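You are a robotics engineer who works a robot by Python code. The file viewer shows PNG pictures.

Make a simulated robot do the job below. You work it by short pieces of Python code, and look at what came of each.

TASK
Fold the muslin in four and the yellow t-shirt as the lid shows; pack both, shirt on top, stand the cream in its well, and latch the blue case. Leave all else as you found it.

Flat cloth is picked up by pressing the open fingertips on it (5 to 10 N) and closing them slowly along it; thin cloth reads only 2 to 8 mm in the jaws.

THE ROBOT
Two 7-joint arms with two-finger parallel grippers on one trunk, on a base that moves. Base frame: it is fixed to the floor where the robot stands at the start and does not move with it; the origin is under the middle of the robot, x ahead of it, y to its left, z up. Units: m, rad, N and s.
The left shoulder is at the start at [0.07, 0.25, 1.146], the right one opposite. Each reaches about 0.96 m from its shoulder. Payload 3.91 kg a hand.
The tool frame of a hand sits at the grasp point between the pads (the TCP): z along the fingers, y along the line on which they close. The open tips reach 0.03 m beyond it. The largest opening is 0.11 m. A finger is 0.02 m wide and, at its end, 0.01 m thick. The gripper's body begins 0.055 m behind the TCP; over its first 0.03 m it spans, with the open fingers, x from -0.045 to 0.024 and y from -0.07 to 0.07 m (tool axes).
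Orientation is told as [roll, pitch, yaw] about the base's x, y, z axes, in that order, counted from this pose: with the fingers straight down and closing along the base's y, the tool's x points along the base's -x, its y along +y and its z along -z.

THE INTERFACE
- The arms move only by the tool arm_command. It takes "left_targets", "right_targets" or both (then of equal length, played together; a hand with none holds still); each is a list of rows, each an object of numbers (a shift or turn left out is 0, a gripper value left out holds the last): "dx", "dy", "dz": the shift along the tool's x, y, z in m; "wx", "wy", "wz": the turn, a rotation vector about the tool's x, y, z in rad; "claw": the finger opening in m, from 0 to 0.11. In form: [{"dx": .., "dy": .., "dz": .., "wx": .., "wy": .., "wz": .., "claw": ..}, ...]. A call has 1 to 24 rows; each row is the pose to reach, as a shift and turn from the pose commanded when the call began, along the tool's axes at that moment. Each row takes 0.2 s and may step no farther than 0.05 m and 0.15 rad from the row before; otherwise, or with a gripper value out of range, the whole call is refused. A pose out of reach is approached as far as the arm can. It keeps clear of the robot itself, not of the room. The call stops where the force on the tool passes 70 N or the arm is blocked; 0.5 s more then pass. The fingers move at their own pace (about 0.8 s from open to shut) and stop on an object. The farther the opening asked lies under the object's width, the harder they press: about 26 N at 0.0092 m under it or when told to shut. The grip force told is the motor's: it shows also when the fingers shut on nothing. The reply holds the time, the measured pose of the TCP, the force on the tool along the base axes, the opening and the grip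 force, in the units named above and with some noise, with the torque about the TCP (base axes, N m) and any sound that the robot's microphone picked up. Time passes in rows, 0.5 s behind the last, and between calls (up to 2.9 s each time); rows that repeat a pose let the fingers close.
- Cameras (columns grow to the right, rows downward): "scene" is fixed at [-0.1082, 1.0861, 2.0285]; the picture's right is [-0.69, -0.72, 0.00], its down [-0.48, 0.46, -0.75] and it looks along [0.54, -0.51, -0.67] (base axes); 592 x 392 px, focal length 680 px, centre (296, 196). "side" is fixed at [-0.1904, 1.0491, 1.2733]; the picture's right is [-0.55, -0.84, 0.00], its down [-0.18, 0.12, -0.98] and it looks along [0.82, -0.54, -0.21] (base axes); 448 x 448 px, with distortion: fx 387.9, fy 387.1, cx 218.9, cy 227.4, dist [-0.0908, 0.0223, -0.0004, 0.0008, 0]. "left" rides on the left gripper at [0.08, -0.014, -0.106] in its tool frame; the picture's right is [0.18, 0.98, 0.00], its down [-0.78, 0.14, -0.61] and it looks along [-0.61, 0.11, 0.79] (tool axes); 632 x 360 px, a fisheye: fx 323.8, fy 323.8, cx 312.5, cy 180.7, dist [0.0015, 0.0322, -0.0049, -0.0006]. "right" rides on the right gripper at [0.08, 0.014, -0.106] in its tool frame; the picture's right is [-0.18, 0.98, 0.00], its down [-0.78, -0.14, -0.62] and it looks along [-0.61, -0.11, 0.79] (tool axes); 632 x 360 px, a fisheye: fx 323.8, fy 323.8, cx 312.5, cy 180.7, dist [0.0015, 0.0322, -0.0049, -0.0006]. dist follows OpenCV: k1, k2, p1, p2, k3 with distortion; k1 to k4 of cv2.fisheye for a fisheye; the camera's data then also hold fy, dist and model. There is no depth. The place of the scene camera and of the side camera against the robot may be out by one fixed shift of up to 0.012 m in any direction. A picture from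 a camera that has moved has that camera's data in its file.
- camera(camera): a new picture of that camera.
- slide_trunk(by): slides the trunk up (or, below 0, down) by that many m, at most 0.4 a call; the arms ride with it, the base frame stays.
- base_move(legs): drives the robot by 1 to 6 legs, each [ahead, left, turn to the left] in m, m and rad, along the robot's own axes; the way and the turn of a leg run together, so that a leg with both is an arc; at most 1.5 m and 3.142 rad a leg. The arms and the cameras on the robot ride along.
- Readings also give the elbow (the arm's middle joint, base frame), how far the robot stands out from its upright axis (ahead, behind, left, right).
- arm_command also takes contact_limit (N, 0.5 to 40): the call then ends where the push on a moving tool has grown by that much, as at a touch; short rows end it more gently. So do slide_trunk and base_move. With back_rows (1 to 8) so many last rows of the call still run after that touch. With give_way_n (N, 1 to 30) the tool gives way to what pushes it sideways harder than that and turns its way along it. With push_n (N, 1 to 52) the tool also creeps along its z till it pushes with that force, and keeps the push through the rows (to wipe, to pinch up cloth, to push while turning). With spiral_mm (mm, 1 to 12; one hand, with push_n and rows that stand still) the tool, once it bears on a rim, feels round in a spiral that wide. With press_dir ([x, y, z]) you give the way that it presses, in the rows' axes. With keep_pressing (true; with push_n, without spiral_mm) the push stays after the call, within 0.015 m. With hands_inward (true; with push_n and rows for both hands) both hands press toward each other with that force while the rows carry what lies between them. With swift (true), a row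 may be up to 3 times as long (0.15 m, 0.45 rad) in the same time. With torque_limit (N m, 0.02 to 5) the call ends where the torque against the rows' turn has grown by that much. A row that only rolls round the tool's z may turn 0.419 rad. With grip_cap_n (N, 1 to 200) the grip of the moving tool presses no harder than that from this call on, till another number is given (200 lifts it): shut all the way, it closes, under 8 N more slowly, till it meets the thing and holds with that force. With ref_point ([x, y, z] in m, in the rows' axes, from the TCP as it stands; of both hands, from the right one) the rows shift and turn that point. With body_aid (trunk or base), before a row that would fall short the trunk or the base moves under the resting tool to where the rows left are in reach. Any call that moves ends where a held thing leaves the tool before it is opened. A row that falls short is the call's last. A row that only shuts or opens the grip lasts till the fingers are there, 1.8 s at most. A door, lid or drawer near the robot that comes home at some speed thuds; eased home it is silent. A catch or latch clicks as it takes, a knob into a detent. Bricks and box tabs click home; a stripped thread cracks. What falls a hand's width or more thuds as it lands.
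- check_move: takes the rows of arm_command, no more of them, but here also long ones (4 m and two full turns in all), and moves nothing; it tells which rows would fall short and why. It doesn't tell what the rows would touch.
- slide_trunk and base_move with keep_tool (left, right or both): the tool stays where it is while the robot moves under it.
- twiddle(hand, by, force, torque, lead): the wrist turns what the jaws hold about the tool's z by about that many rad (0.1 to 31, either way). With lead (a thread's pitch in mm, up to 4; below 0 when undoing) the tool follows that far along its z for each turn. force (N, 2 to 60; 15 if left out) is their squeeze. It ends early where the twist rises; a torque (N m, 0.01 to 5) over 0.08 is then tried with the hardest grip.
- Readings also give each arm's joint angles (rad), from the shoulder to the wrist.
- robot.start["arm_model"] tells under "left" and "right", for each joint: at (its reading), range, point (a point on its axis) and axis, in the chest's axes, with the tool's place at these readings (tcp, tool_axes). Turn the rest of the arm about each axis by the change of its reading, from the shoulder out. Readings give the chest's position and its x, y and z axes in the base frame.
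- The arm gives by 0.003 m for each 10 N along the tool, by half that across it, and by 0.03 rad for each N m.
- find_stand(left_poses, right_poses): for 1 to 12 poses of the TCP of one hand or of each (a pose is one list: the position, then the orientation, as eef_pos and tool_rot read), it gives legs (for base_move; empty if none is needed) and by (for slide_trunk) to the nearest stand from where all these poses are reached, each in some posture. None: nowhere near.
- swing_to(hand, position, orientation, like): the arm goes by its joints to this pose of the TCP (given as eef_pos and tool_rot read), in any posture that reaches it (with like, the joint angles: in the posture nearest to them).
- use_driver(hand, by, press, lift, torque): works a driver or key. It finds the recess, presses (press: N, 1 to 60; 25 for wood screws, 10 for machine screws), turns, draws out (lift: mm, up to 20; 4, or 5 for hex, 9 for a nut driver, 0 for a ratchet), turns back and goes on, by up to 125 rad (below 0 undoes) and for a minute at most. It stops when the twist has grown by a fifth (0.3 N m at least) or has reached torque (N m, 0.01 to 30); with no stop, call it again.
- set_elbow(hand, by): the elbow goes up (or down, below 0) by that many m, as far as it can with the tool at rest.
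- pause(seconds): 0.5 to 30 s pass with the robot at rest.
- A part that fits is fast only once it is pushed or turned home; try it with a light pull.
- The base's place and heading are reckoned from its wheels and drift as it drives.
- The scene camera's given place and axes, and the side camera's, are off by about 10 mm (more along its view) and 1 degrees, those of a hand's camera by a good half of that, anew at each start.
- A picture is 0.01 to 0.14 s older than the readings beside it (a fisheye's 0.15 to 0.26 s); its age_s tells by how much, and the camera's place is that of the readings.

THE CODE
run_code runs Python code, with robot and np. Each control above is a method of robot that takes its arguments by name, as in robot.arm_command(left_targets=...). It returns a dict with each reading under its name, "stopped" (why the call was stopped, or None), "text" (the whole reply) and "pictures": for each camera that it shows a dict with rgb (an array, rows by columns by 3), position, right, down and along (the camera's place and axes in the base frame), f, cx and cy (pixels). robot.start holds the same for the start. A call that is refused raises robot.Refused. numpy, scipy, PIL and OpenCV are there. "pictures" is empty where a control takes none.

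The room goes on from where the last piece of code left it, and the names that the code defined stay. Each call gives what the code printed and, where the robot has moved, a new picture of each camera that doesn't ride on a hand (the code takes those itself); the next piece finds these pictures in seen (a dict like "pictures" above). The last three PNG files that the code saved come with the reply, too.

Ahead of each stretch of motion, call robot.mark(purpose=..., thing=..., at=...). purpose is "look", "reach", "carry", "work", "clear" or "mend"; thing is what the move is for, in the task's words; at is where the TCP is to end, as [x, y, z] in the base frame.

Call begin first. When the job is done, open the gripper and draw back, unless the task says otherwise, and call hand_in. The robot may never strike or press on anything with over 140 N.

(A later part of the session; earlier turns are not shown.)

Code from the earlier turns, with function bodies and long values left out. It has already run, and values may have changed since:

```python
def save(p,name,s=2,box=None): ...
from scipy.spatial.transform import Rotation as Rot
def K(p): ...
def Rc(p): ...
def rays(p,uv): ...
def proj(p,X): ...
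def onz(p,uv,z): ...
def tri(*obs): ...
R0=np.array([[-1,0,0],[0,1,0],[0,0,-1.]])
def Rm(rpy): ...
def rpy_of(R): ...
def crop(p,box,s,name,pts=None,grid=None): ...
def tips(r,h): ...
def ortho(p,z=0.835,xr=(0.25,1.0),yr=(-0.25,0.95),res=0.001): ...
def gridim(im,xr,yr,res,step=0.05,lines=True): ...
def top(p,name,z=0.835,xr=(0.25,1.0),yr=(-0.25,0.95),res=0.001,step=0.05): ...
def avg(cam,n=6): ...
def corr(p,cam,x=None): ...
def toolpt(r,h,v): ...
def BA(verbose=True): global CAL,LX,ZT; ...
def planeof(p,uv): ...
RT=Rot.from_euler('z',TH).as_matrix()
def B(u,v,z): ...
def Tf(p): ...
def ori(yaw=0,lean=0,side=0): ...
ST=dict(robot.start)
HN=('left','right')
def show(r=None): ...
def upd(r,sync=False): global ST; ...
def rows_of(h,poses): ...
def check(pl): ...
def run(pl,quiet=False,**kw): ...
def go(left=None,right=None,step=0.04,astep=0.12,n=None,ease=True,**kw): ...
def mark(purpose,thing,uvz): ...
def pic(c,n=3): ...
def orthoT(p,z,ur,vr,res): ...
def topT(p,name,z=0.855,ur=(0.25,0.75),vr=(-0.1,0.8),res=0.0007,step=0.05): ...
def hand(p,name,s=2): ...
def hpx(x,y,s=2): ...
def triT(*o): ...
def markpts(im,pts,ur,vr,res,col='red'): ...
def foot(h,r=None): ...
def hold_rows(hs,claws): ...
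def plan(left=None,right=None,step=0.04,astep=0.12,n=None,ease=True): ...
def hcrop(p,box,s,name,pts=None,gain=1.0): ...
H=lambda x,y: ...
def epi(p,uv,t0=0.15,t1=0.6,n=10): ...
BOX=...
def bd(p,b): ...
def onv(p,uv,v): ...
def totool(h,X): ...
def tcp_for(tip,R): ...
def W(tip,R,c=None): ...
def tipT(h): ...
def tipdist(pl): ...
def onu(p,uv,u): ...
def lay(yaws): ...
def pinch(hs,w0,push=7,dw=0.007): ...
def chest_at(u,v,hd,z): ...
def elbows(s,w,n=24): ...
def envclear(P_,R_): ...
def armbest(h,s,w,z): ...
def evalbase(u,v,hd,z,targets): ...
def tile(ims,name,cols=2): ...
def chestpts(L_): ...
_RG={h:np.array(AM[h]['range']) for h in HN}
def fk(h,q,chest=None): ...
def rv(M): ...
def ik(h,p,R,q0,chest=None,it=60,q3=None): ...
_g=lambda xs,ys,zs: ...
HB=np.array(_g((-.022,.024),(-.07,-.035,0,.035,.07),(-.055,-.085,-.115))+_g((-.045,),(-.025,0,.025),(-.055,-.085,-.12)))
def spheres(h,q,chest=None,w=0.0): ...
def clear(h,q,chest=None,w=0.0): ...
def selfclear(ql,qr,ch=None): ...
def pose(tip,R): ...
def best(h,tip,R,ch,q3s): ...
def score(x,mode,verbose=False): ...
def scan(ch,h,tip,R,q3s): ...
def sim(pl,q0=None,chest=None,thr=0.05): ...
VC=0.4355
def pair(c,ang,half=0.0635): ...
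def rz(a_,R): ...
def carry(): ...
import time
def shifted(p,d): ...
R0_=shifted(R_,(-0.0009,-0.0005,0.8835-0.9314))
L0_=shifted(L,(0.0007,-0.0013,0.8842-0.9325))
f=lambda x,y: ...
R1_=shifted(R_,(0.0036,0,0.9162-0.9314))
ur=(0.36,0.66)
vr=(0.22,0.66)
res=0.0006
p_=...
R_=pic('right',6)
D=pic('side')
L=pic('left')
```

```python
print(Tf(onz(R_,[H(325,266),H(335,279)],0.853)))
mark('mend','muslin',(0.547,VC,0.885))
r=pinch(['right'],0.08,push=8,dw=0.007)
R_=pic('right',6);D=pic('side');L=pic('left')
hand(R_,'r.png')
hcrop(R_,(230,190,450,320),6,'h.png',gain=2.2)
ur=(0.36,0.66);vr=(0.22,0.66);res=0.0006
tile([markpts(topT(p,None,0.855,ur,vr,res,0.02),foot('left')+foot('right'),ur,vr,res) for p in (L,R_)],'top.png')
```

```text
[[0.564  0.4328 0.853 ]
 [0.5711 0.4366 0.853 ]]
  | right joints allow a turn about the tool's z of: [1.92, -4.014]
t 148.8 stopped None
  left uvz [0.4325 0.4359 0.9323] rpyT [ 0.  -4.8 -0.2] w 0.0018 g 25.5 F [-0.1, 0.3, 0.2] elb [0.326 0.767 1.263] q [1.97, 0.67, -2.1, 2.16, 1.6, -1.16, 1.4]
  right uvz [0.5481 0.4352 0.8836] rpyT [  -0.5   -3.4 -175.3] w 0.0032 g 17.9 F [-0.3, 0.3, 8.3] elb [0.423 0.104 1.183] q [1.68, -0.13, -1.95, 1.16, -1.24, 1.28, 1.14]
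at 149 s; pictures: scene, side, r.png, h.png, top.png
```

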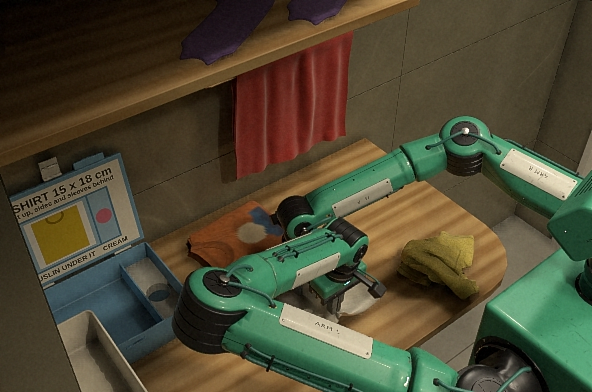

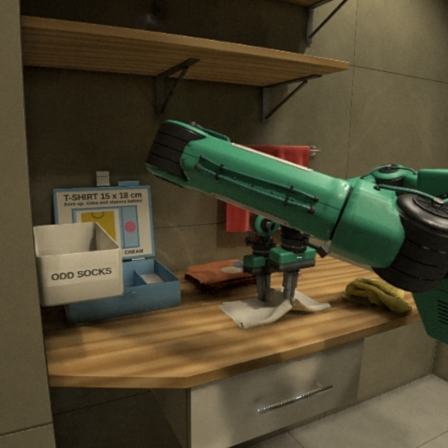

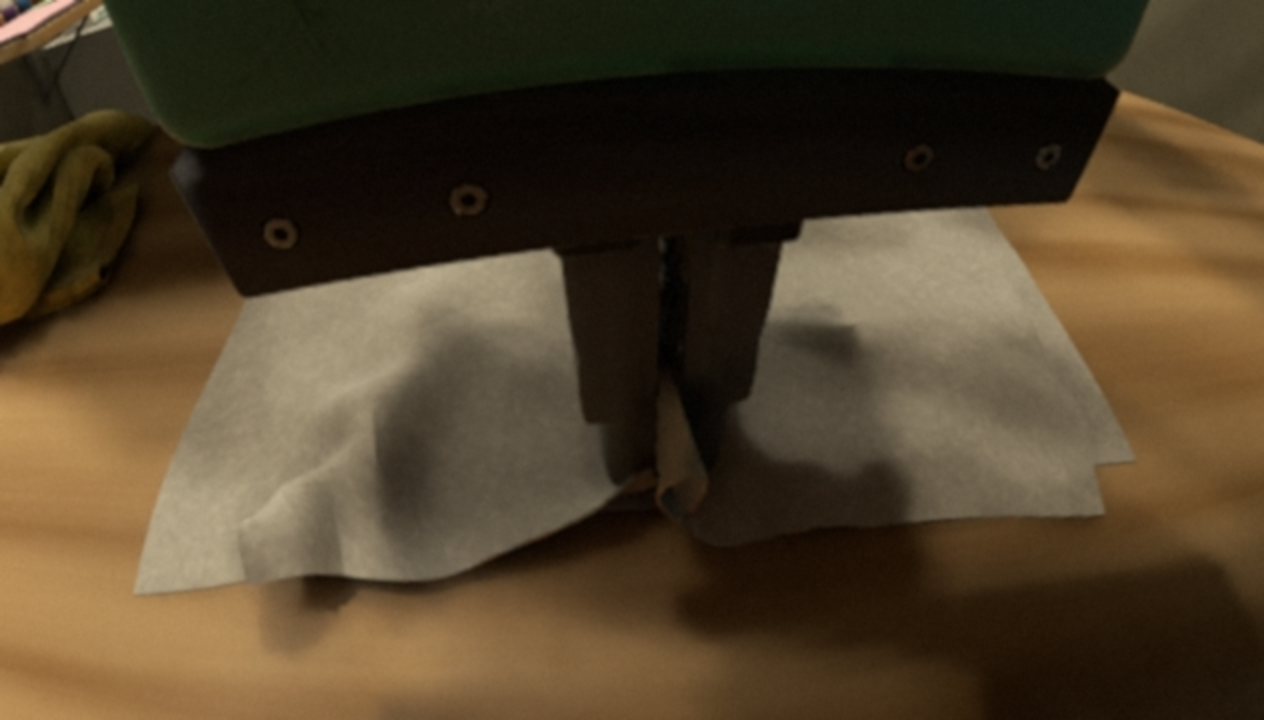

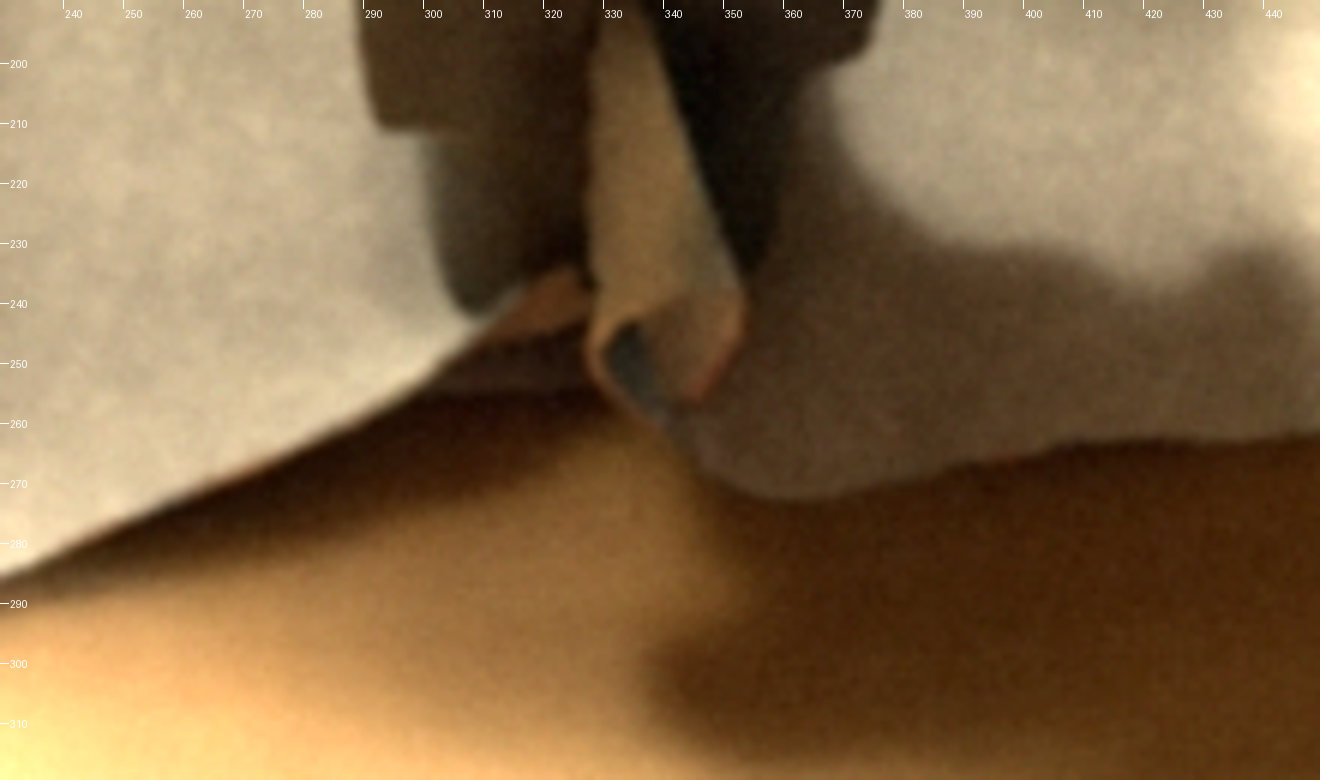

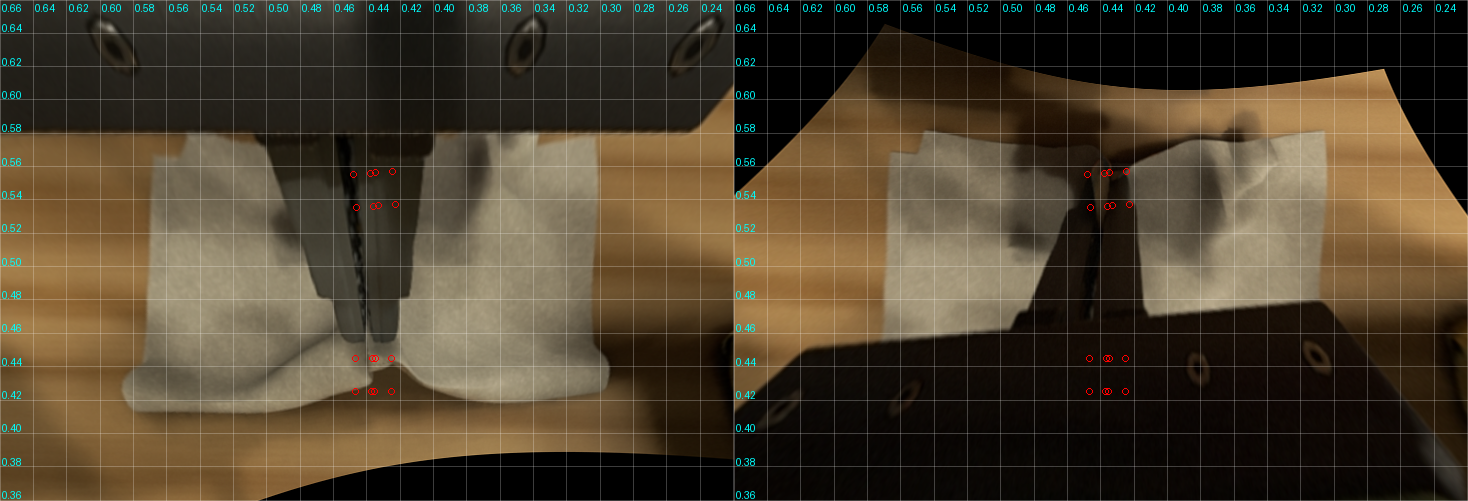

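```python
mark('work','muslin',(0.495,VC,1.075))
r=go(left=[W((0.435,VC,0.94),ori(0,5,0),0)],right=[W((0.551,VC,0.925),ori(-173,-3),0)],step=0.018)
for h in HN: print(h,tipT(h))
L=pic('left');R_=pic('right',6);S=pic('scene');D=pic('side')
tile([hand(L,None,1.5),hand(R_,None,1.5)],'h.png',1)
crop(D,(190,230,360,350),7,'d.png')
hcrop(R_,(230,190,450,320),6,'r.png',gain=2.2)
```

```text
| left joints allow a turn about the tool's z of: [2.967, -1.571] / right joints allow a turn about the tool's z of: [2.094, -4.014]
t 150.2 stopped None
  left uvz [0.4327 0.435  0.9701] rpyT [-0.2 -4.8  0.3] w 0.0018 g 24.8 F [0.7, 0.1, 0.5] elb [0.314 0.77  1.282] q [2.04, 0.68, -2.06, 2.16, 1.69, -1.21, 1.38]
  right uvz [0.5525 0.4362 0.9515] rpyT [  -0.1   -3.4 -173. ] w 0.0032 g 18.1 F [-0.9, -0.1, -0.6] elb [0.419 0.1   1.218] q [1.77, -0.12, -1.88, 1.16, -1.2, 1.37, 1.09]
left [0.4352 0.4349 0.9402]
right [0.5507 0.436  0.9216]
at 150 s; pictures: scene, side, h.png, d.png, r.png
```

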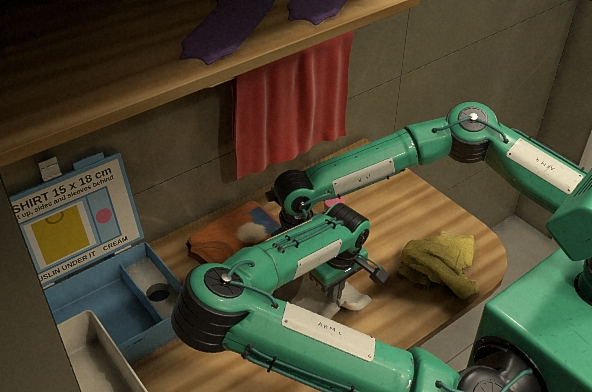

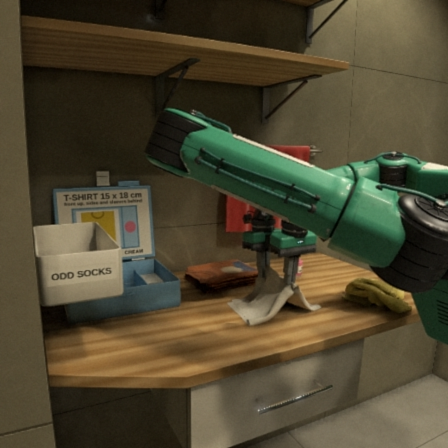

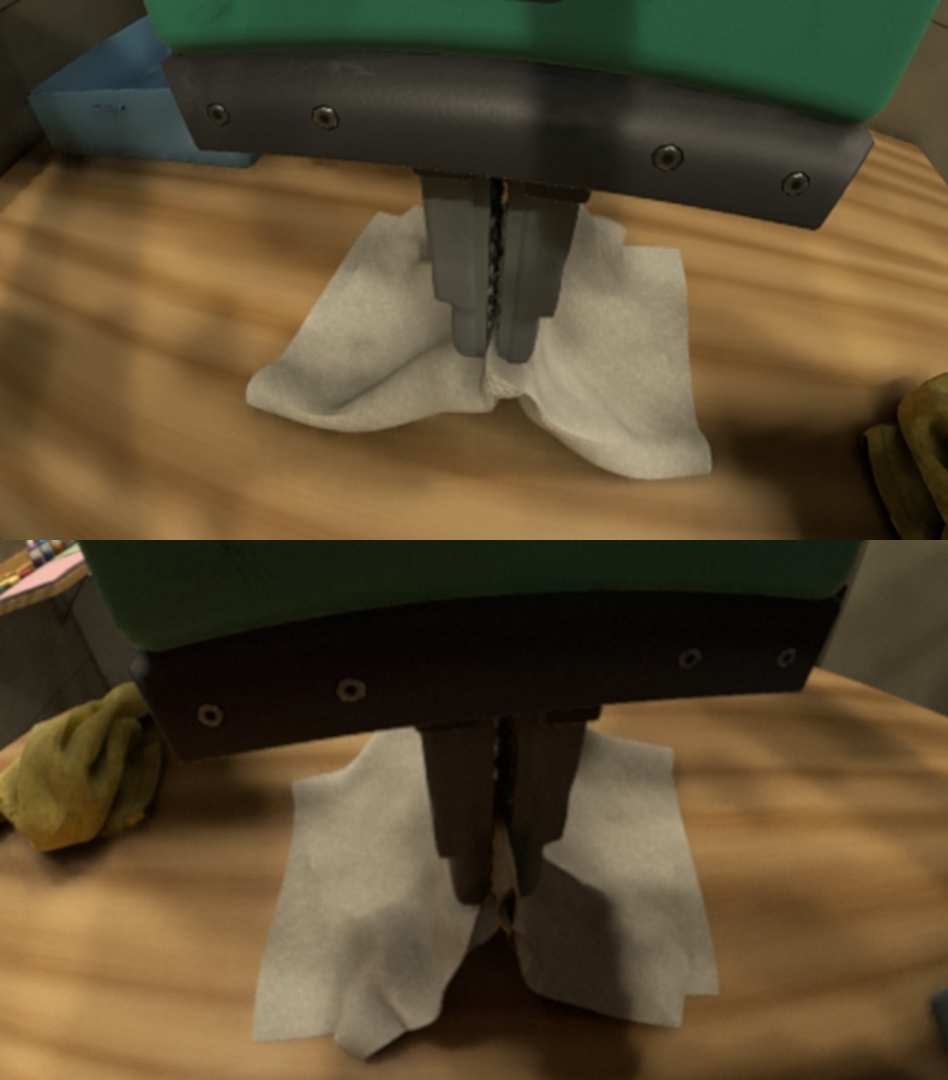

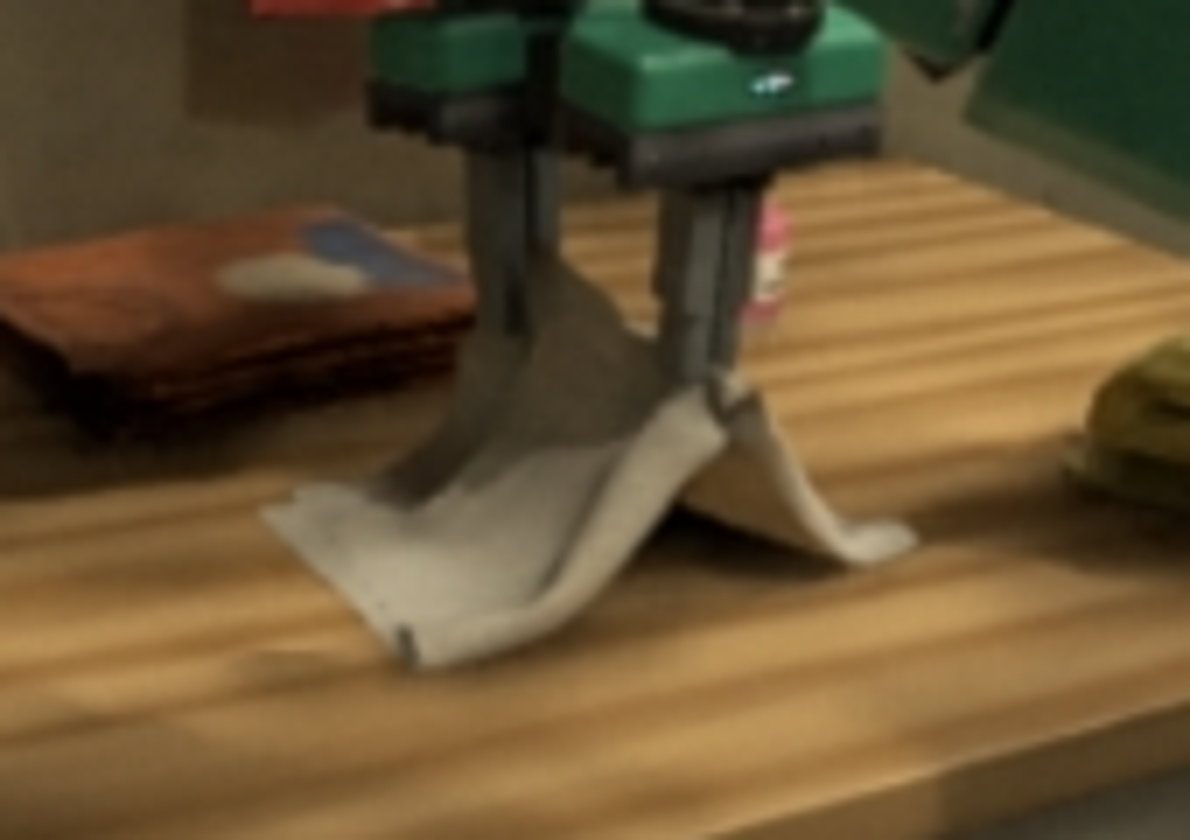

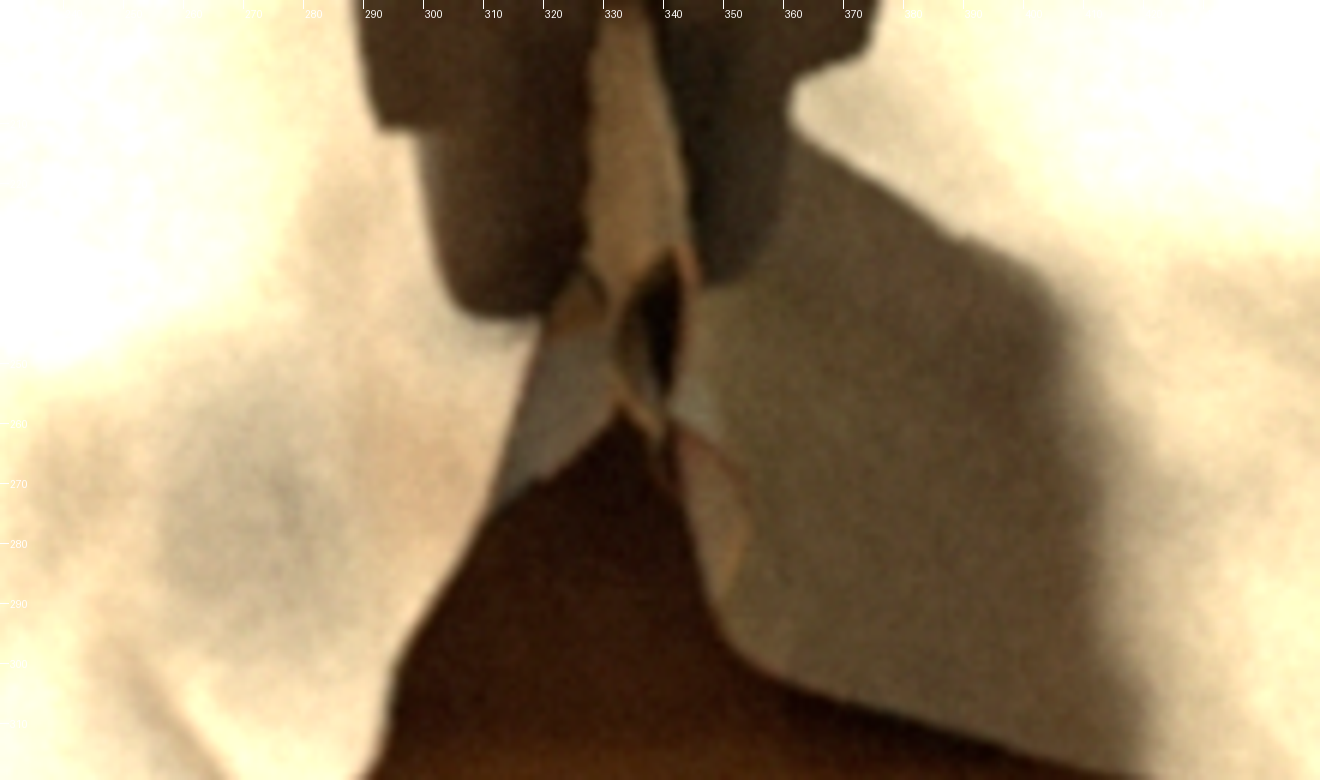

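```python
mark('work','muslin',(0.495,VC,1.10))
r=upd(robot.slide_trunk(by=0.135),sync=True); show(r); print(ST['chest position'])
for h in HN: print(h,tipT(h))
L=pic('left');R_=pic('right',6);S=pic('scene');D=pic('side',6)
tile([hand(L,None,1.5),hand(R_,None,1.5)],'h.png',1)
crop(D,(200,180,360,330),6,'d.png')
crop(S,(240,190,420,350),6,'s.png')
```

```text
t 152.7 stopped None
  left uvz [0.4325 0.4358 1.1045] rpyT [-0.1 -4.7  0.3] w 0.0018 g 25.4 F [0.7, 0.2, 0.3] elb [0.314 0.77  1.419] q [2.04, 0.68, -2.07, 2.17, 1.69, -1.2, 1.38]
  right uvz [0.5528 0.4364 1.0856] rpyT [  -0.1   -3.4 -173. ] w 0.0032 g 18.4 F [-0.8, 0.1, -1.1] elb [0.418 0.1   1.355] q [1.77, -0.12, -1.89, 1.16, -1.19, 1.37, 1.09]
[-0.0045, 0.2821, 1.2812]
left [0.4349 0.4358 1.0746]
right [0.5511 0.4363 1.0557]
at 154 s; pictures: scene, side, h.png, d.png, s.png
```

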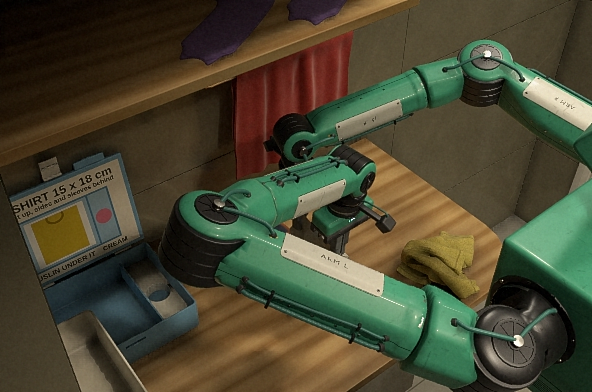

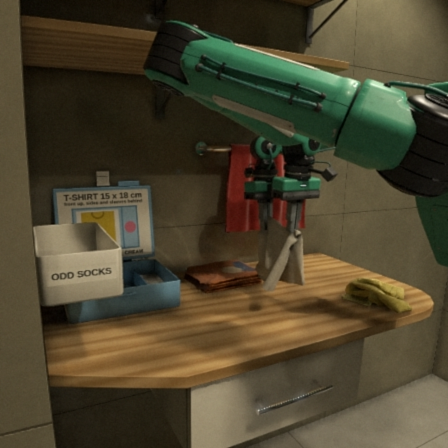

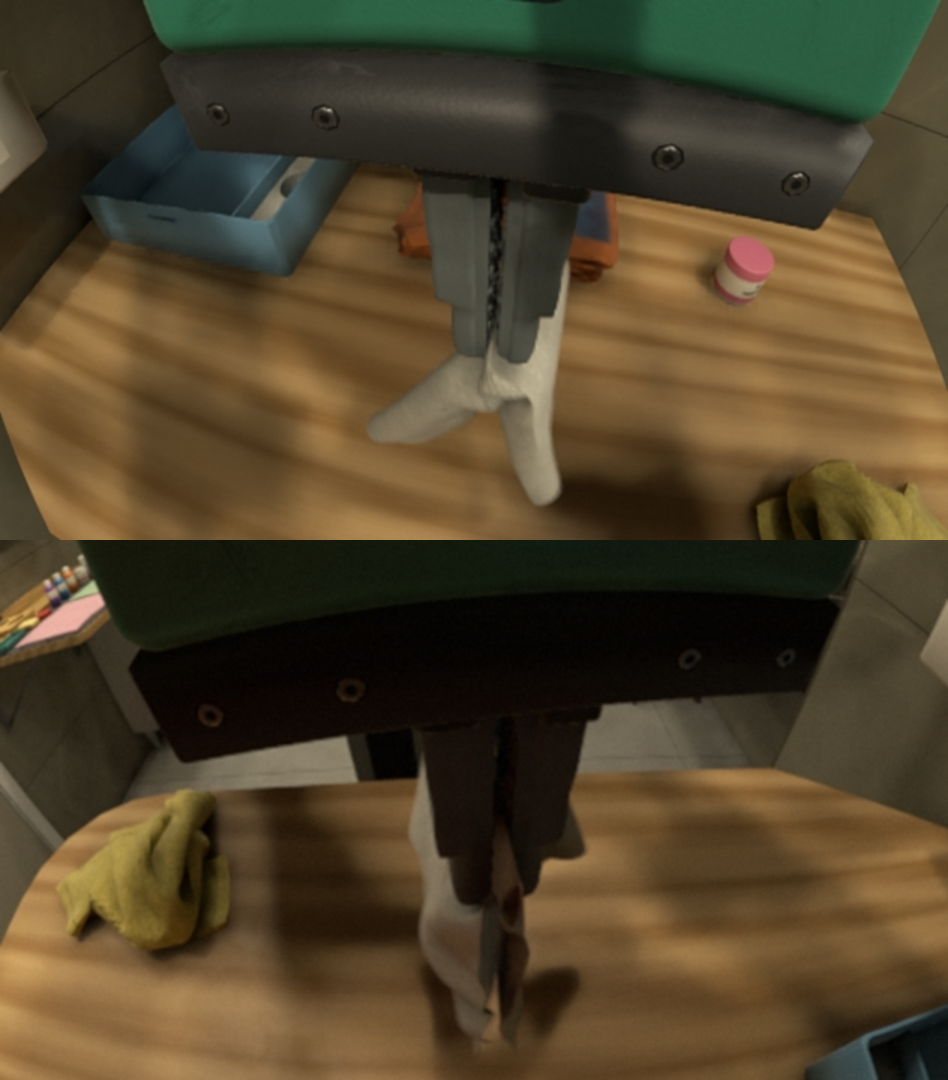

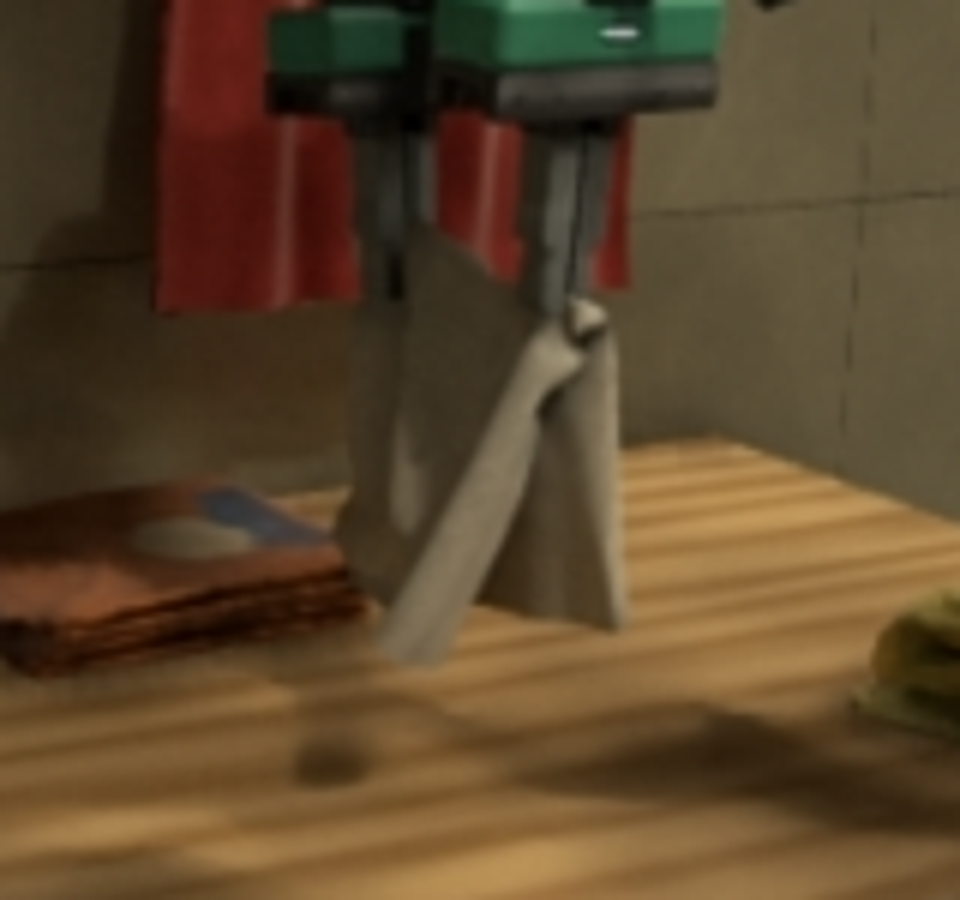

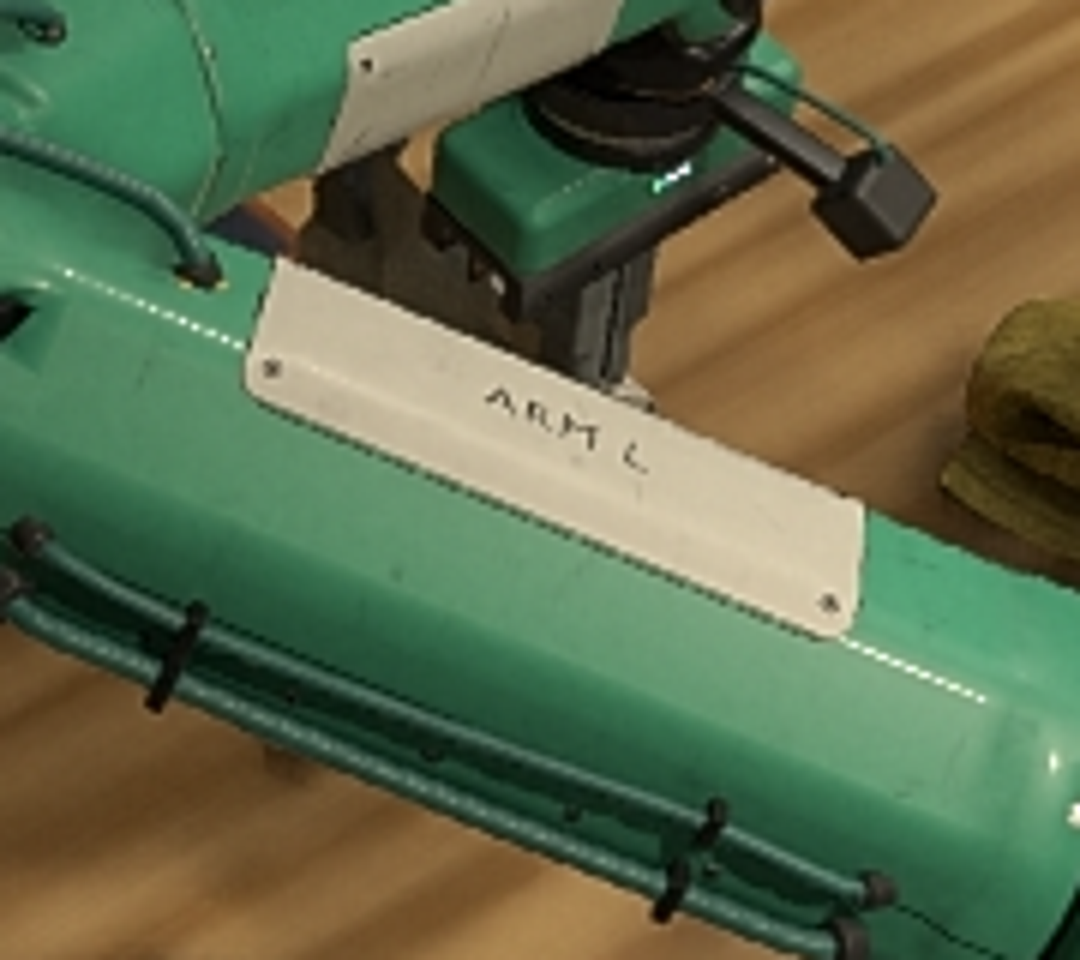

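```python
print(_RG['left'].round(2).tolist()); print(_RG['right'].round(2).tolist())
print(HB.round(3).tolist())
CH0=(np.array(ST['chest position']),np.array(ST['chest axes']).T)
def elbscan(h,q,q3s,ch=None,other=None):
    p,R,_,_=fk(h,q,ch); out={}
    for q3 in q3s:
        q_,e=ik(h,p,R,q,ch,40,q3)
        if e>1e-3: print('   ',round(q3,2),'no',round(e,3)); continue
        q=q_;out[round(q3,2)]=q;c=clear(h,q,ch,0.0);m=sorted((round(v[0],3),k,v[1]) for k,v in c.items() if v[1] not in('body','finger','cam'))[:1]
        sc=None if other is None else (selfclear(q,other,ch) if h=='left' else selfclear(other,q,ch))
        print('   ',round(q3,2),Tf(fk(h,q,ch)[2][3]).round(2),q.round(2),m,sc)
    return out
qL=np.array(ST['left_joint angles']);qR=np.array(ST['right_joint angles'])
print('right');oR=elbscan('right',qR,np.arange(-1.9,-0.5,0.15),None,qL)
print('left');oL=elbscan('left',qL,np.arange(-2.6,-0.5,0.2),None,qR)
# triangulate the hanging ends
X,e=triT((L,H(372/1.5,428/1.5)),(D,(200+405/6,180+650/6)));print('left leg end',X,e)
X,e=triT((L,H(543/1.5,498/1.5)),(D,(200+620/6,180+625/6)));print('right leg end',X,e)
```

```text
[[-1.15, 2.97], [-0.4, 2.57], [-2.57, 2.57], [0.03, 2.51], [-2.86, 2.86], [-2.01, 2.01], [-3.0, 3.0]]
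[[-1.15, 2.97], [-0.4, 2.57], [-2.57, 2.57], [0.03, 2.51], [-2.86, 2.86], [-2.01, 2.01], [-3.0, 3.0]]
[[-0.022, -0.07, -0.055], [-0.022, -0.07, -0.085], [-0.022, -0.07, -0.115], [-0.022, -0.035, -0.055], [-0.022, -0.035, -0.085], [-0.022, -0.035, -0.115], [-0.022, 0.0, -0.055], [-0.022, 0.0, -0.085], [-0.022, 0.0, -0.115], [-0.022, 0.035, -0.055], [-0.022, 0.035, -0.085], [-0.022, 0.035, -0.115], [-0.022, 0.07, -0.055], [-0.022, 0.07, -0.085], [-0.022, 0.07, -0.115], [0.024, -0.07, -0.055], [0.024, -0.07, -0.085], [0.024, -0.07, -0.115], [0.024, -0.035, -0.055], [0.024, -0.035, -0.085], [0.024, -0.035, -0.115], [0.024, 0.0, -0.055], [0.024, 0.0, -0.085], [0.024, 0.0, -0.115], [0.024, 0.035, -0.055], [0.024, 0.035, -0.085], [0.024, 0.035, -0.115], [0.024, 0.07, -0.055], [0.024, 0.07, -0.085], [0.024, 0.07, -0.115], [-0.045, -0.025, -0.055], [-0.045, -0.025, -0.085], [-0.045, -0.025, -0.12], [-0.045, 0.0, -0.055], [-0.045, 0.0, -0.085], [-0.045, 0.0, -0.12], [-0.045, 0.025, -0.055], [-0.045, 0.025, -0.085], [-0.045, 0.025, -0.12]]
right
    -1.9 [0.42 0.1  1.36] [ 1.78 -0.13 -1.9   1.16 -1.18  1.36  1.09] [(0.107, 'shelf', 'elbow')] (0.035, 'wrist', 'fore')
    -1.75 [0.43 0.09 1.32] [ 1.68 -0.1  -1.75  1.16 -1.34  1.46  1.12] [(0.133, 'shelf', 'fore')] (0.037, 'wrist', 'wrist')
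    -1.6 [0.43 0.09 1.29] [ 1.58 -0.09 -1.6   1.16 -1.5   1.57  1.14] [(0.156, 'shelf', 'wrist')] (0.037, 'wrist', 'wrist')
    -1.45 [0.43 0.09 1.25] [ 1.49 -0.1  -1.45  1.16 -1.65  1.67  1.14] [(0.156, 'shelf', 'wrist')] (0.037, 'wrist', 'wrist')
    -1.3 [0.42 0.1  1.21] [ 1.39 -0.11 -1.3   1.16 -1.81  1.78  1.12] [(0.156, 'shelf', 'wrist')] (0.037, 'wrist', 'wrist')
    -1.15 [0.41 0.11 1.18] [ 1.29 -0.15 -1.15  1.16 -1.97  1.88  1.09] [(0.156, 'shelf', 'wrist')] (0.037, 'wrist', 'wrist')
    -1.0 [0.4  0.13 1.15] [ 1.2  -0.2  -1.    1.16 -2.15  1.98  1.03] [(0.156, 'shelf', 'wrist')] (0.029, 'body', 'fore')
    -0.85 no 0.03
    -0.7 no 0.056
    -0.55 no 0.074
left
    -2.6 [0.29 0.67 1.55] [ 2.43  0.38 -2.55  2.17  2.   -0.74  1.23] [(0.122, 'shelf', 'fore')] (0.036, 'wrist', 'fore')
    -2.4 [0.3  0.71 1.51] [ 2.32  0.5  -2.4   2.17  1.86 -0.9   1.31] [(0.125, 'shelf', 'fore')] (0.036, 'wrist', 'fore')
    -2.2 [0.31 0.75 1.45] [ 2.15  0.63 -2.2   2.17  1.75 -1.09  1.37] [(0.12, 'shelf', 'elbow')] (0.036, 'wrist', 'fore')
    -2.0 [0.32 0.78 1.4 ] [ 1.99  0.7  -2.    2.17  1.66 -1.26  1.39] [(0.129, 'shelf', 'elbow')] (0.036, 'wrist', 'fore')
    -1.8 [0.32 0.79 1.35] [ 1.81  0.75 -1.8   2.17  1.59 -1.4   1.4 ] [(0.139, 'wall', 'elbow')] (0.036, 'wrist', 'fore')
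    -1.6 [0.33 0.8  1.3 ] [ 1.64  0.76 -1.6   2.17  1.53 -1.54  1.4 ] [(0.133, 'bin', 'elbow')] (0.036, 'wrist', 'fore')
    -1.4 [0.33 0.79 1.25] [ 1.46  0.76 -1.4   2.17  1.47 -1.68  1.39] [(0.089, 'bin', 'elbow')] (0.036, 'wrist', 'fore')
    -1.2 [0.33 0.78 1.2 ] [ 1.29  0.72 -1.2   2.17  1.4  -1.82  1.37] [(0.055, 'bin', 'elbow')] (0.036, 'wrist', 'fore')
    -1.0 [0.32 0.76 1.15] [ 1.12  0.65 -1.    2.17  1.32 -1.97  1.33] [(0.044, 'bin', 'elbow')] (0.036, 'wrist', 'fore')
    -0.8 no 0.059
    -0.6 no 0.134
left leg end [0.4429 0.499  0.9372] [0.0067, 0.0067]
right leg end [0.4247 0.398  0.9354] [0.0033, 0.0033]
at 154 s; pictures: none, as the robot has not moved
```

```python
from scipy.optimize import least_squares
BK=list(BOX.keys())
def boxarr():
    global BLO,BHI,BK
    BK=list(BOX.keys());BLO=np.array([BOX[k][0] for k in BK]);BHI=np.array([BOX[k][1] for k in BK])
boxarr()
def sdall(P):
    d=np.maximum(BLO[None]-P[:,None],P[:,None]-BHI[None])
    return np.linalg.norm(np.maximum(d,0),axis=2)+np.minimum(d.max(2),0)
def yls(R):
    "yaw, lean, side of a tool attitude (inverse of ori)"
    M=RT.T@R@R0.T; z=M@[0,0,1.]
    ax=np.cross([0,0,1.],z);n=np.linalg.norm(ax);w=ax/n*np.arctan2(n,z[2]) if n>1e-9 else np.zeros(3)
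    Y=Rot.from_rotvec(w).as_matrix().T@M
    return np.degrees([np.arctan2(Y[1,0],Y[0,0]),-w[1],w[0]]).round(0)
def optkeys(keys,qs,base,freeb=(1,1,1,1),q3=None,wq3=0.02,arm=0.045,hnd=0.015,slf=0.035,wr=(0.01,0.02),nfev=40,verbose=True,bmax=0.125,w=0.0):
    K=len(keys);hs=list(keys[0].keys());base=np.array(base,float);fb=np.array(freeb,bool)
    x0=np.r_[np.concatenate([qs[k][h] for k in range(K) for h in hs]),(base*[1,1,0.01,1])[fb]]
    cache={}
    def unpack(x):
        b=base*[1,1,0.01,1];b[fb]=x[len(x)-fb.sum():];b=b*[1,1,100,1]
        return b,[{h:x[(k*len(hs)+i)*7:(k*len(hs)+i+1)*7] for i,h in enumerate(hs)} for k in range(K)]
    def one(k,h,q,b):
        key=(k,h,q.tobytes(),b.tobytes())
        if key in cache: return cache[key]
        ch=chest_at(*b);t,R,_,_=fk(h,q,ch);tip,Rp=keys[k][h][:2];ww=keys[k][h][2] if len(keys[k][h])>2 else wr
        P_,Rr,N_=spheres(h,q,ch,w);D_=sdall(P_)-Rr[:,None];N_=np.array(N_)
        D_[N_=='finger',BK.index('table')]=1
        need=np.where(np.isin(N_,['body','finger','cam']),hnd,arm)
        e=Rp.T@rv(R@Rp.T)
        rg=_RG[h];mg=np.minimum(q-rg[:,0],rg[:,1]-q)
        res=np.r_[3*(Tf(t+R@[0,0,.03])-tip),ww[0]*e[:2],ww[1]*e[2],np.maximum(need-D_.min(1),0),0.2*np.maximum(0.2-mg,0),0.1*max(0.45-q[3],0),(wq3*(q[2]-q3[h]) if q3 and h in q3 else 0)]
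        if len(cache)>5000: cache.clear()
        cache[key]=(res,P_,Rr);return cache[key]
    def f(x):
        b,Q=unpack(x);out=[]
        for k in range(K):
            o={h:one(k,h,Q[k][h],b) for h in hs}
            out+=[o[h][0] for h in hs]
            if len(hs)==2:
                A,Bb=o['left'],o['right'];Dm=np.linalg.norm(A[1][:,None]-Bb[1][None],axis=2)-A[2][:,None]-Bb[2][None]
                out.append(np.maximum(slf-Dm.min(1),0))
            if k: out+=[(Q[k][h]-Q[k-1][h])*np.array([.003,.003,.03,.003,.003,.003,.003]) for h in hs]
        out.append([max(b[0]-bmax,0)*3,max(b[1]-0.62,0)*3,0.01*(b[0]-base[0]),0.01*(b[1]-base[1]),1e-4*(b[2]-base[2]),0.02*(b[3]-base[3])])
        return np.concatenate(out)
    s=least_squares(f,x0,max_nfev=nfev,x_scale=1.0);b,Q=unpack(s.x)
    if verbose:
        print('cost',round(s.cost*1e4,2),'base',b.round(3));ch=chest_at(*b)
        for k in range(K):
            for h in hs:
                q=Q[k][h];t,R,pts,_=fk(h,q,ch);c=clear(h,q,ch,w)
                m=sorted((round(v[0],3),kk,v[1]) for kk,v in c.items() if not(kk=='table' and v[1]=='finger'))[:3]
                print(' ',k,h[0],'err',round(float(np.linalg.norm(Tf(t+R@[0,0,.03])-keys[k][h][0])),3),yls(R),'elb',Tf(pts[3]).round(2),q.round(2),m)
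            if len(hs)==2: print('    self',selfclear(Q[k]['left'],Q[k]['right'],ch))
    return b,Q,s.cost
t0=time.time()
print('ALONG U')
keysU=[{'left':((0.665,0.86,1.10),ori(0,10,20)),'right':((0.781,0.86,1.08),ori(-173,10,20))},
       {'left':((0.665,0.915,1.01),ori(0,10,20)),'right':((0.781,0.915,0.99),ori(-173,10,20))},
       {'left':((0.665,0.785,0.868),ori(0,5,15)),'right':((0.781,0.805,0.868),ori(-173,5,15))}]
bU,QU,c=optkeys(keysU,[{'left':qL,'right':qR}]*3,(0.1,0.32,25,1.28),q3={'left':-2.0,'right':-1.8},wq3=0.01)
print(time.time()-t0)
print('SIDE BY SIDE')
keysS=[{'left':((0.75,0.895,1.10),ori(-90,20,10)),'right':((0.75,0.779,1.08),ori(-263,20,15))},
       {'left':((0.81,0.895,1.01),ori(-90,25,10)),'right':((0.81,0.779,0.99),ori(-263,25,15))},
       {'left':((0.675,0.895,0.868),ori(-90,10,10)),'right':((0.695,0.779,0.868),ori(-263,10,15))}]
qL2=qL.copy();qL2[6]+=1.0;qR2=qR.copy();qR2[6]+=1.3
bS,QS_,c=optkeys(keysS,[{'left':qL2,'right':qR2}]*3,(0.1,0.32,25,1.28),q3={'left':-2.0,'right':-1.8},wq3=0.01)
print(time.time()-t0)
```

```text
ALONG U
cost 4.03 base [ 0.097  0.315 37.797  1.347]
  0 l err 0.0 [-3. 20. 12.] elb [0.24 0.87 1.4 ] [ 1.72  0.3  -1.98  1.22  1.53 -1.01  0.27] [(0.063, 'wall', 'elbow'), (0.072, 'bin', 'finger'), (0.113, 'shelf', 'fore')]
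  0 r err 0.0 [-172.   11.   23.] elb [0.58 0.44 1.32] [ 1.52 -0.08 -1.79  0.46 -1.43  0.99  1.06] [(0.017, 'lid4', 'cam'), (0.02, 'back', 'cam'), (0.045, 'strut', 'fore')]
    self (0.035, 'body', 'body')
  1 l err 0.0 [-3.  6.  4.] elb [0.29 0.82 1.33] [ 1.53  0.13 -2.    0.66  1.85 -1.16 -0.2 ] [(0.013, 'bin', 'cam'), (0.027, 'wall', 'body'), (0.116, 'cleft', 'finger')]
  1 r err 0.0 [173.  31.  72.] elb [0.58 0.4  1.19] [ 1.18 -0.02 -1.8   0.55 -1.15 -0.26  0.88] [(0.013, 'lid1', 'cam'), (0.023, 'lid2', 'cam'), (0.031, 'lid0', 'cam')]
    self (0.034, 'body', 'body')
  2 l err 0.001 [-41.  30.   6.] elb [0.26 0.84 1.26] [ 1.37  0.22 -2.09  1.18  1.09 -0.57 -0.01] [(0.003, 'cfront', 'finger'), (0.023, 'div', 'body'), (0.043, 'bin', 'fore')]
  2 r err 0.001 [-169.   20.   19.] elb [0.57 0.42 1.21] [ 1.22 -0.07 -1.8   0.44 -1.85  0.76  1.2 ] [(0.005, 'lid1', 'cam'), (0.016, 'div', 'body'), (0.016, 'lid2', 'cam')]
    self (0.03, 'body', 'wrist')
2.6627755165100098
SIDE BY SIDE
cost 1.76 base [ 0.113  0.313 34.085  1.427]
  0 l err 0.0 [-86.  39.  30.] elb [0.31 0.84 1.44] [ 1.62  0.25 -2.23  1.18  0.82 -0.71 -0.52] [(0.057, 'bin', 'body'), (0.076, 'wall', 'cam'), (0.1, 'shelf', 'fore')]
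  0 r err 0.0 [110.  -9.  51.] elb [0.68 0.28 1.36] [ 1.4   0.28 -1.89  0.99 -0.67  0.46  1.92] [(0.023, 'lid3', 'body'), (0.028, 'lid4', 'body'), (0.036, 'lid2', 'body')]
    self (0.071, 'body', 'body')
  1 l err 0.0 [-86.  52.  28.] elb [0.34 0.79 1.33] [ 1.35  0.09 -2.23  0.75  0.38 -0.44 -0.13] [(0.044, 'lid1', 'finger'), (0.045, 'bin', 'wrist'), (0.053, 'lid2', 'finger')]
  1 r err 0.0 [108.  31.  62.] elb [0.64 0.29 1.26] [ 1.15  0.21 -1.88  0.92 -0.66 -0.32  1.47] [(0.013, 'lid1', 'body'), (0.014, 'lid2', 'body'), (0.028, 'lid0', 'finger')]
    self (0.073, 'body', 'body')
  2 l err 0.0 [-85.  10.  26.] elb [0.34 0.76 1.28] [ 1.22  0.02 -2.24  0.56  1.34 -0.81 -1.14] [(0.012, 'cfront', 'body'), (0.024, 'bin', 'cam'), (0.049, 'cleft', 'finger')]
  2 r err 0.001 [102.  -6.  32.] elb [0.58 0.38 1.24] [ 1.1  -0.06 -1.87  0.45 -1.01  0.62  2.14] [(0.011, 'cright', 'cam'), (0.013, 'div', 'finger'), (0.024, 'cfront', 'body')]
    self (0.033, 'body', 'body')
5.006814956665039
at 154 s; pictures: none, as the robot has not moved
```

```python
keysS=[{'left':((0.745,0.892,1.09),ori(-90,22,15)),'right':((0.745,0.776,1.07),ori(-258,22,22))},
       {'left':((0.812,0.892,1.005),ori(-90,30,15)),'right':((0.812,0.776,0.987),ori(-258,30,22))},
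       {'left':((0.73,0.892,0.965),ori(-90,22,15)),'right':((0.735,0.776,0.952),ori(-258,22,22))},
       {'left':((0.672,0.892,0.872),ori(-90,10,15)),'right':((0.69,0.776,0.872),ori(-258,10,22))}]
Q0=[QS_[0],QS_[1],QS_[1],QS_[2]]
RES={}
for z in (1.281,1.35,1.42):
    RES[z]=optkeys(keysS,Q0,(0.11,0.31,32,z),freeb=(1,1,1,0),q3={'left':-2.2,'right':-1.8},wq3=0.005,wr=(0.03,0.02),bmax=0.11)
```

```text
cost 73.65 base [-0.008  0.41  21.781  1.281]
  0 l err 0.0 [-88.  26.  17.] elb [0.29 0.88 1.35] [ 1.76  0.25 -2.04  0.92  1.54 -1.   -1.17] [(0.046, 'wall', 'elbow'), (0.072, 'bin', 'body'), (0.099, 'lid3', 'body')]
  0 r err 0.0 [106.  18.  24.] elb [0.51 0.36 1.31] [ 1.66  0.02 -1.89  0.82 -1.42  0.9   2.5 ] [(0.074, 'strut', 'wrist'), (0.075, 'lid3', 'body'), (0.082, 'lid4', 'body')]
    self (0.035, 'wrist', 'wrist')
  1 l err 0.001 [-82.  41.  20.] elb [0.32 0.85 1.27] [ 1.55  0.14 -2.05  0.7   1.24 -0.67 -0.87] [(0.037, 'lid1', 'finger'), (0.043, 'lid2', 'body'), (0.047, 'bin', 'fore')]
  1 r err 0.001 [104.  29.  27.] elb [0.5  0.39 1.24] [ 1.48 -0.06 -1.88  0.57 -1.62  0.68  2.47] [(0.016, 'lid2', 'body'), (0.026, 'lid3', 'body'), (0.029, 'lid1', 'finger')]
    self (0.034, 'wrist', 'wrist')
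  2 l err 0.0 [-83.  21.  19.] elb [0.3  0.87 1.28] [ 1.59  0.2  -2.07  0.84  1.46 -0.95 -1.04] [(0.034, 'bin', 'body'), (0.054, 'wall', 'cam'), (0.079, 'lid1', 'body')]
  2 r err 0.0 [107.  18.  26.] elb [0.51 0.36 1.24] [ 1.48  0.02 -1.88  0.81 -1.57  0.74  2.52] [(0.063, 'lid1', 'body'), (0.07, 'div', 'finger'), (0.072, 'lid2', 'body')]
    self (0.034, 'wrist', 'wrist')
  3 l err 0.0 [-91.  -2.  28.] elb [0.33 0.79 1.2 ] [ 1.38 -0.02 -2.09  0.45  1.46 -1.28 -1.36] [(0.014, 'cfront', 'body'), (0.043, 'bin', 'body'), (0.053, 'cleft', 'finger')]
  3 r err 0.007 [69. 33. 70.] elb [0.5  0.27 1.11] [ 1.14  0.21 -1.88  1.04 -1.19 -0.37  2.56] [(-0.024, 'table', 'cam'), (-0.015, 'cfront', 'neck'), (-0.015, 'cright', 'neck')]
    self (0.072, 'body', 'finger')
cost 0.74 base [ 0.088  0.292 28.233  1.35 ]
  0 l err 0.0 [-89.  23.  15.] elb [0.31 0.82 1.4 ] [ 1.73  0.33 -2.17  0.96  1.69 -0.86 -1.36] [(0.043, 'wall', 'cam'), (0.078, 'bin', 'body'), (0.094, 'lid3', 'body')]
  0 r err 0.0 [106.  19.  23.] elb [0.58 0.35 1.36] [ 1.61 -0.12 -2.01  0.8  -1.54  0.84  2.8 ] [(0.054, 'shelf', 'elbow'), (0.071, 'strut', 'fore'), (0.077, 'lid3', 'body')]
    self (0.035, 'wrist', 'wrist')
  1 l err 0.0 [-88.  33.  18.] elb [0.35 0.77 1.31] [ 1.5   0.16 -2.17  0.63  1.63 -0.59 -1.35] [(0.029, 'lid2', 'body'), (0.033, 'lid1', 'finger'), (0.035, 'lid3', 'body')]
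  1 r err 0.0 [104.  29.  26.] elb [0.55 0.37 1.27] [ 1.39 -0.2  -2.01  0.48 -1.72  0.65  2.76] [(0.015, 'lid2', 'body'), (0.025, 'lid3', 'body'), (0.029, 'lid1', 'finger')]
    self (0.035, 'wrist', 'wrist')
  2 l err 0.0 [-89.  21.  15.] elb [0.32 0.81 1.33] [ 1.54  0.3  -2.19  0.88  1.6  -0.74 -1.32] [(0.033, 'bin', 'body'), (0.043, 'wall', 'cam'), (0.078, 'cleft', 'finger')]
  2 r err 0.0 [105.  19.  23.] elb [0.56 0.36 1.28] [ 1.4  -0.18 -2.02  0.64 -1.64  0.73  2.8 ] [(0.065, 'lid1', 'body'), (0.071, 'div', 'finger'), (0.074, 'lid2', 'body')]
    self (0.035, 'wrist', 'wrist')
  3 l err 0.0 [-86.  -3.  21.] elb [0.36 0.74 1.24] [ 1.32  0.08 -2.21  0.45  1.67 -1.1  -1.48] [(0.02, 'cfront', 'body'), (0.036, 'bin', 'body'), (0.048, 'cleft', 'finger')]
  3 r err 0.0 [108.   1.  31.] elb [0.54 0.36 1.22] [ 1.24 -0.2  -2.02  0.45 -1.05  0.63  2.22] [(0.014, 'cfront', 'body'), (0.014, 'div', 'finger'), (0.016, 'cright', 'cam')]
    self (0.034, 'wrist', 'body')
cost 2.23 base [ 0.093  0.312 31.486  1.42 ]
  0 l err 0.0 [-89.  22.  15.] elb [0.33 0.82 1.44] [ 1.65  0.19 -2.27  0.88  1.73 -0.75 -1.33] [(0.044, 'wall', 'cam'), (0.071, 'shelf', 'fore'), (0.079, 'bin', 'body')]
  0 r err 0.0 [109.  16.  23.] elb [0.62 0.34 1.37] [ 1.45  0.04 -1.84  0.91 -1.78  0.86  2.8 ] [(0.045, 'shelf', 'elbow'), (0.055, 'strut', 'fore'), (0.071, 'lid3', 'body')]
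    self (0.035, 'wrist', 'wrist')
  1 l err 0.0 [-89.  36.  19.] elb [0.36 0.75 1.33] [ 1.37  0.   -2.27  0.45  1.7  -0.46 -1.39] [(0.033, 'lid2', 'body'), (0.035, 'lid1', 'finger'), (0.04, 'lid3', 'body')]
  1 r err 0.001 [96. 40. 32.] elb [0.59 0.35 1.29] [ 1.24 -0.   -1.9   0.76  0.55 -0.61  0.41] [(0.034, 'lid2', 'body'), (0.035, 'lid1', 'finger'), (0.038, 'lid0', 'finger')]
    self (0.046, 'body', 'body')
  2 l err 0.0 [-89.  21.  15.] elb [0.33 0.79 1.35] [ 1.43  0.13 -2.29  0.7   1.69 -0.64 -1.35] [(0.033, 'bin', 'body'), (0.044, 'wall', 'cam'), (0.078, 'cleft', 'finger')]
  2 r err 0.0 [108.  12.  23.] elb [0.58 0.37 1.3 ] [ 1.28 -0.08 -1.94  0.64 -1.6   0.7   2.64] [(0.054, 'lid1', 'body'), (0.063, 'lid2', 'body'), (0.073, 'div', 'finger')]
    self (0.035, 'body', 'body')
  3 l err 0.0 [-89.   6.  24.] elb [0.34 0.74 1.28] [ 1.23 -0.   -2.31  0.45  1.58 -0.85 -1.37] [(0.015, 'cfront', 'body'), (0.025, 'bin', 'body'), (0.051, 'cleft', 'finger')]
  3 r err 0.0 [106.  -0.  32.] elb [0.55 0.37 1.24] [ 1.12 -0.12 -1.95  0.45 -1.08  0.55  2.17] [(0.014, 'cfront', 'body'), (0.014, 'div', 'finger'), (0.016, 'cright', 'cam')]
    self (0.034, 'body', 'body')
at 154 s; pictures: none, as the robot has not moved
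```

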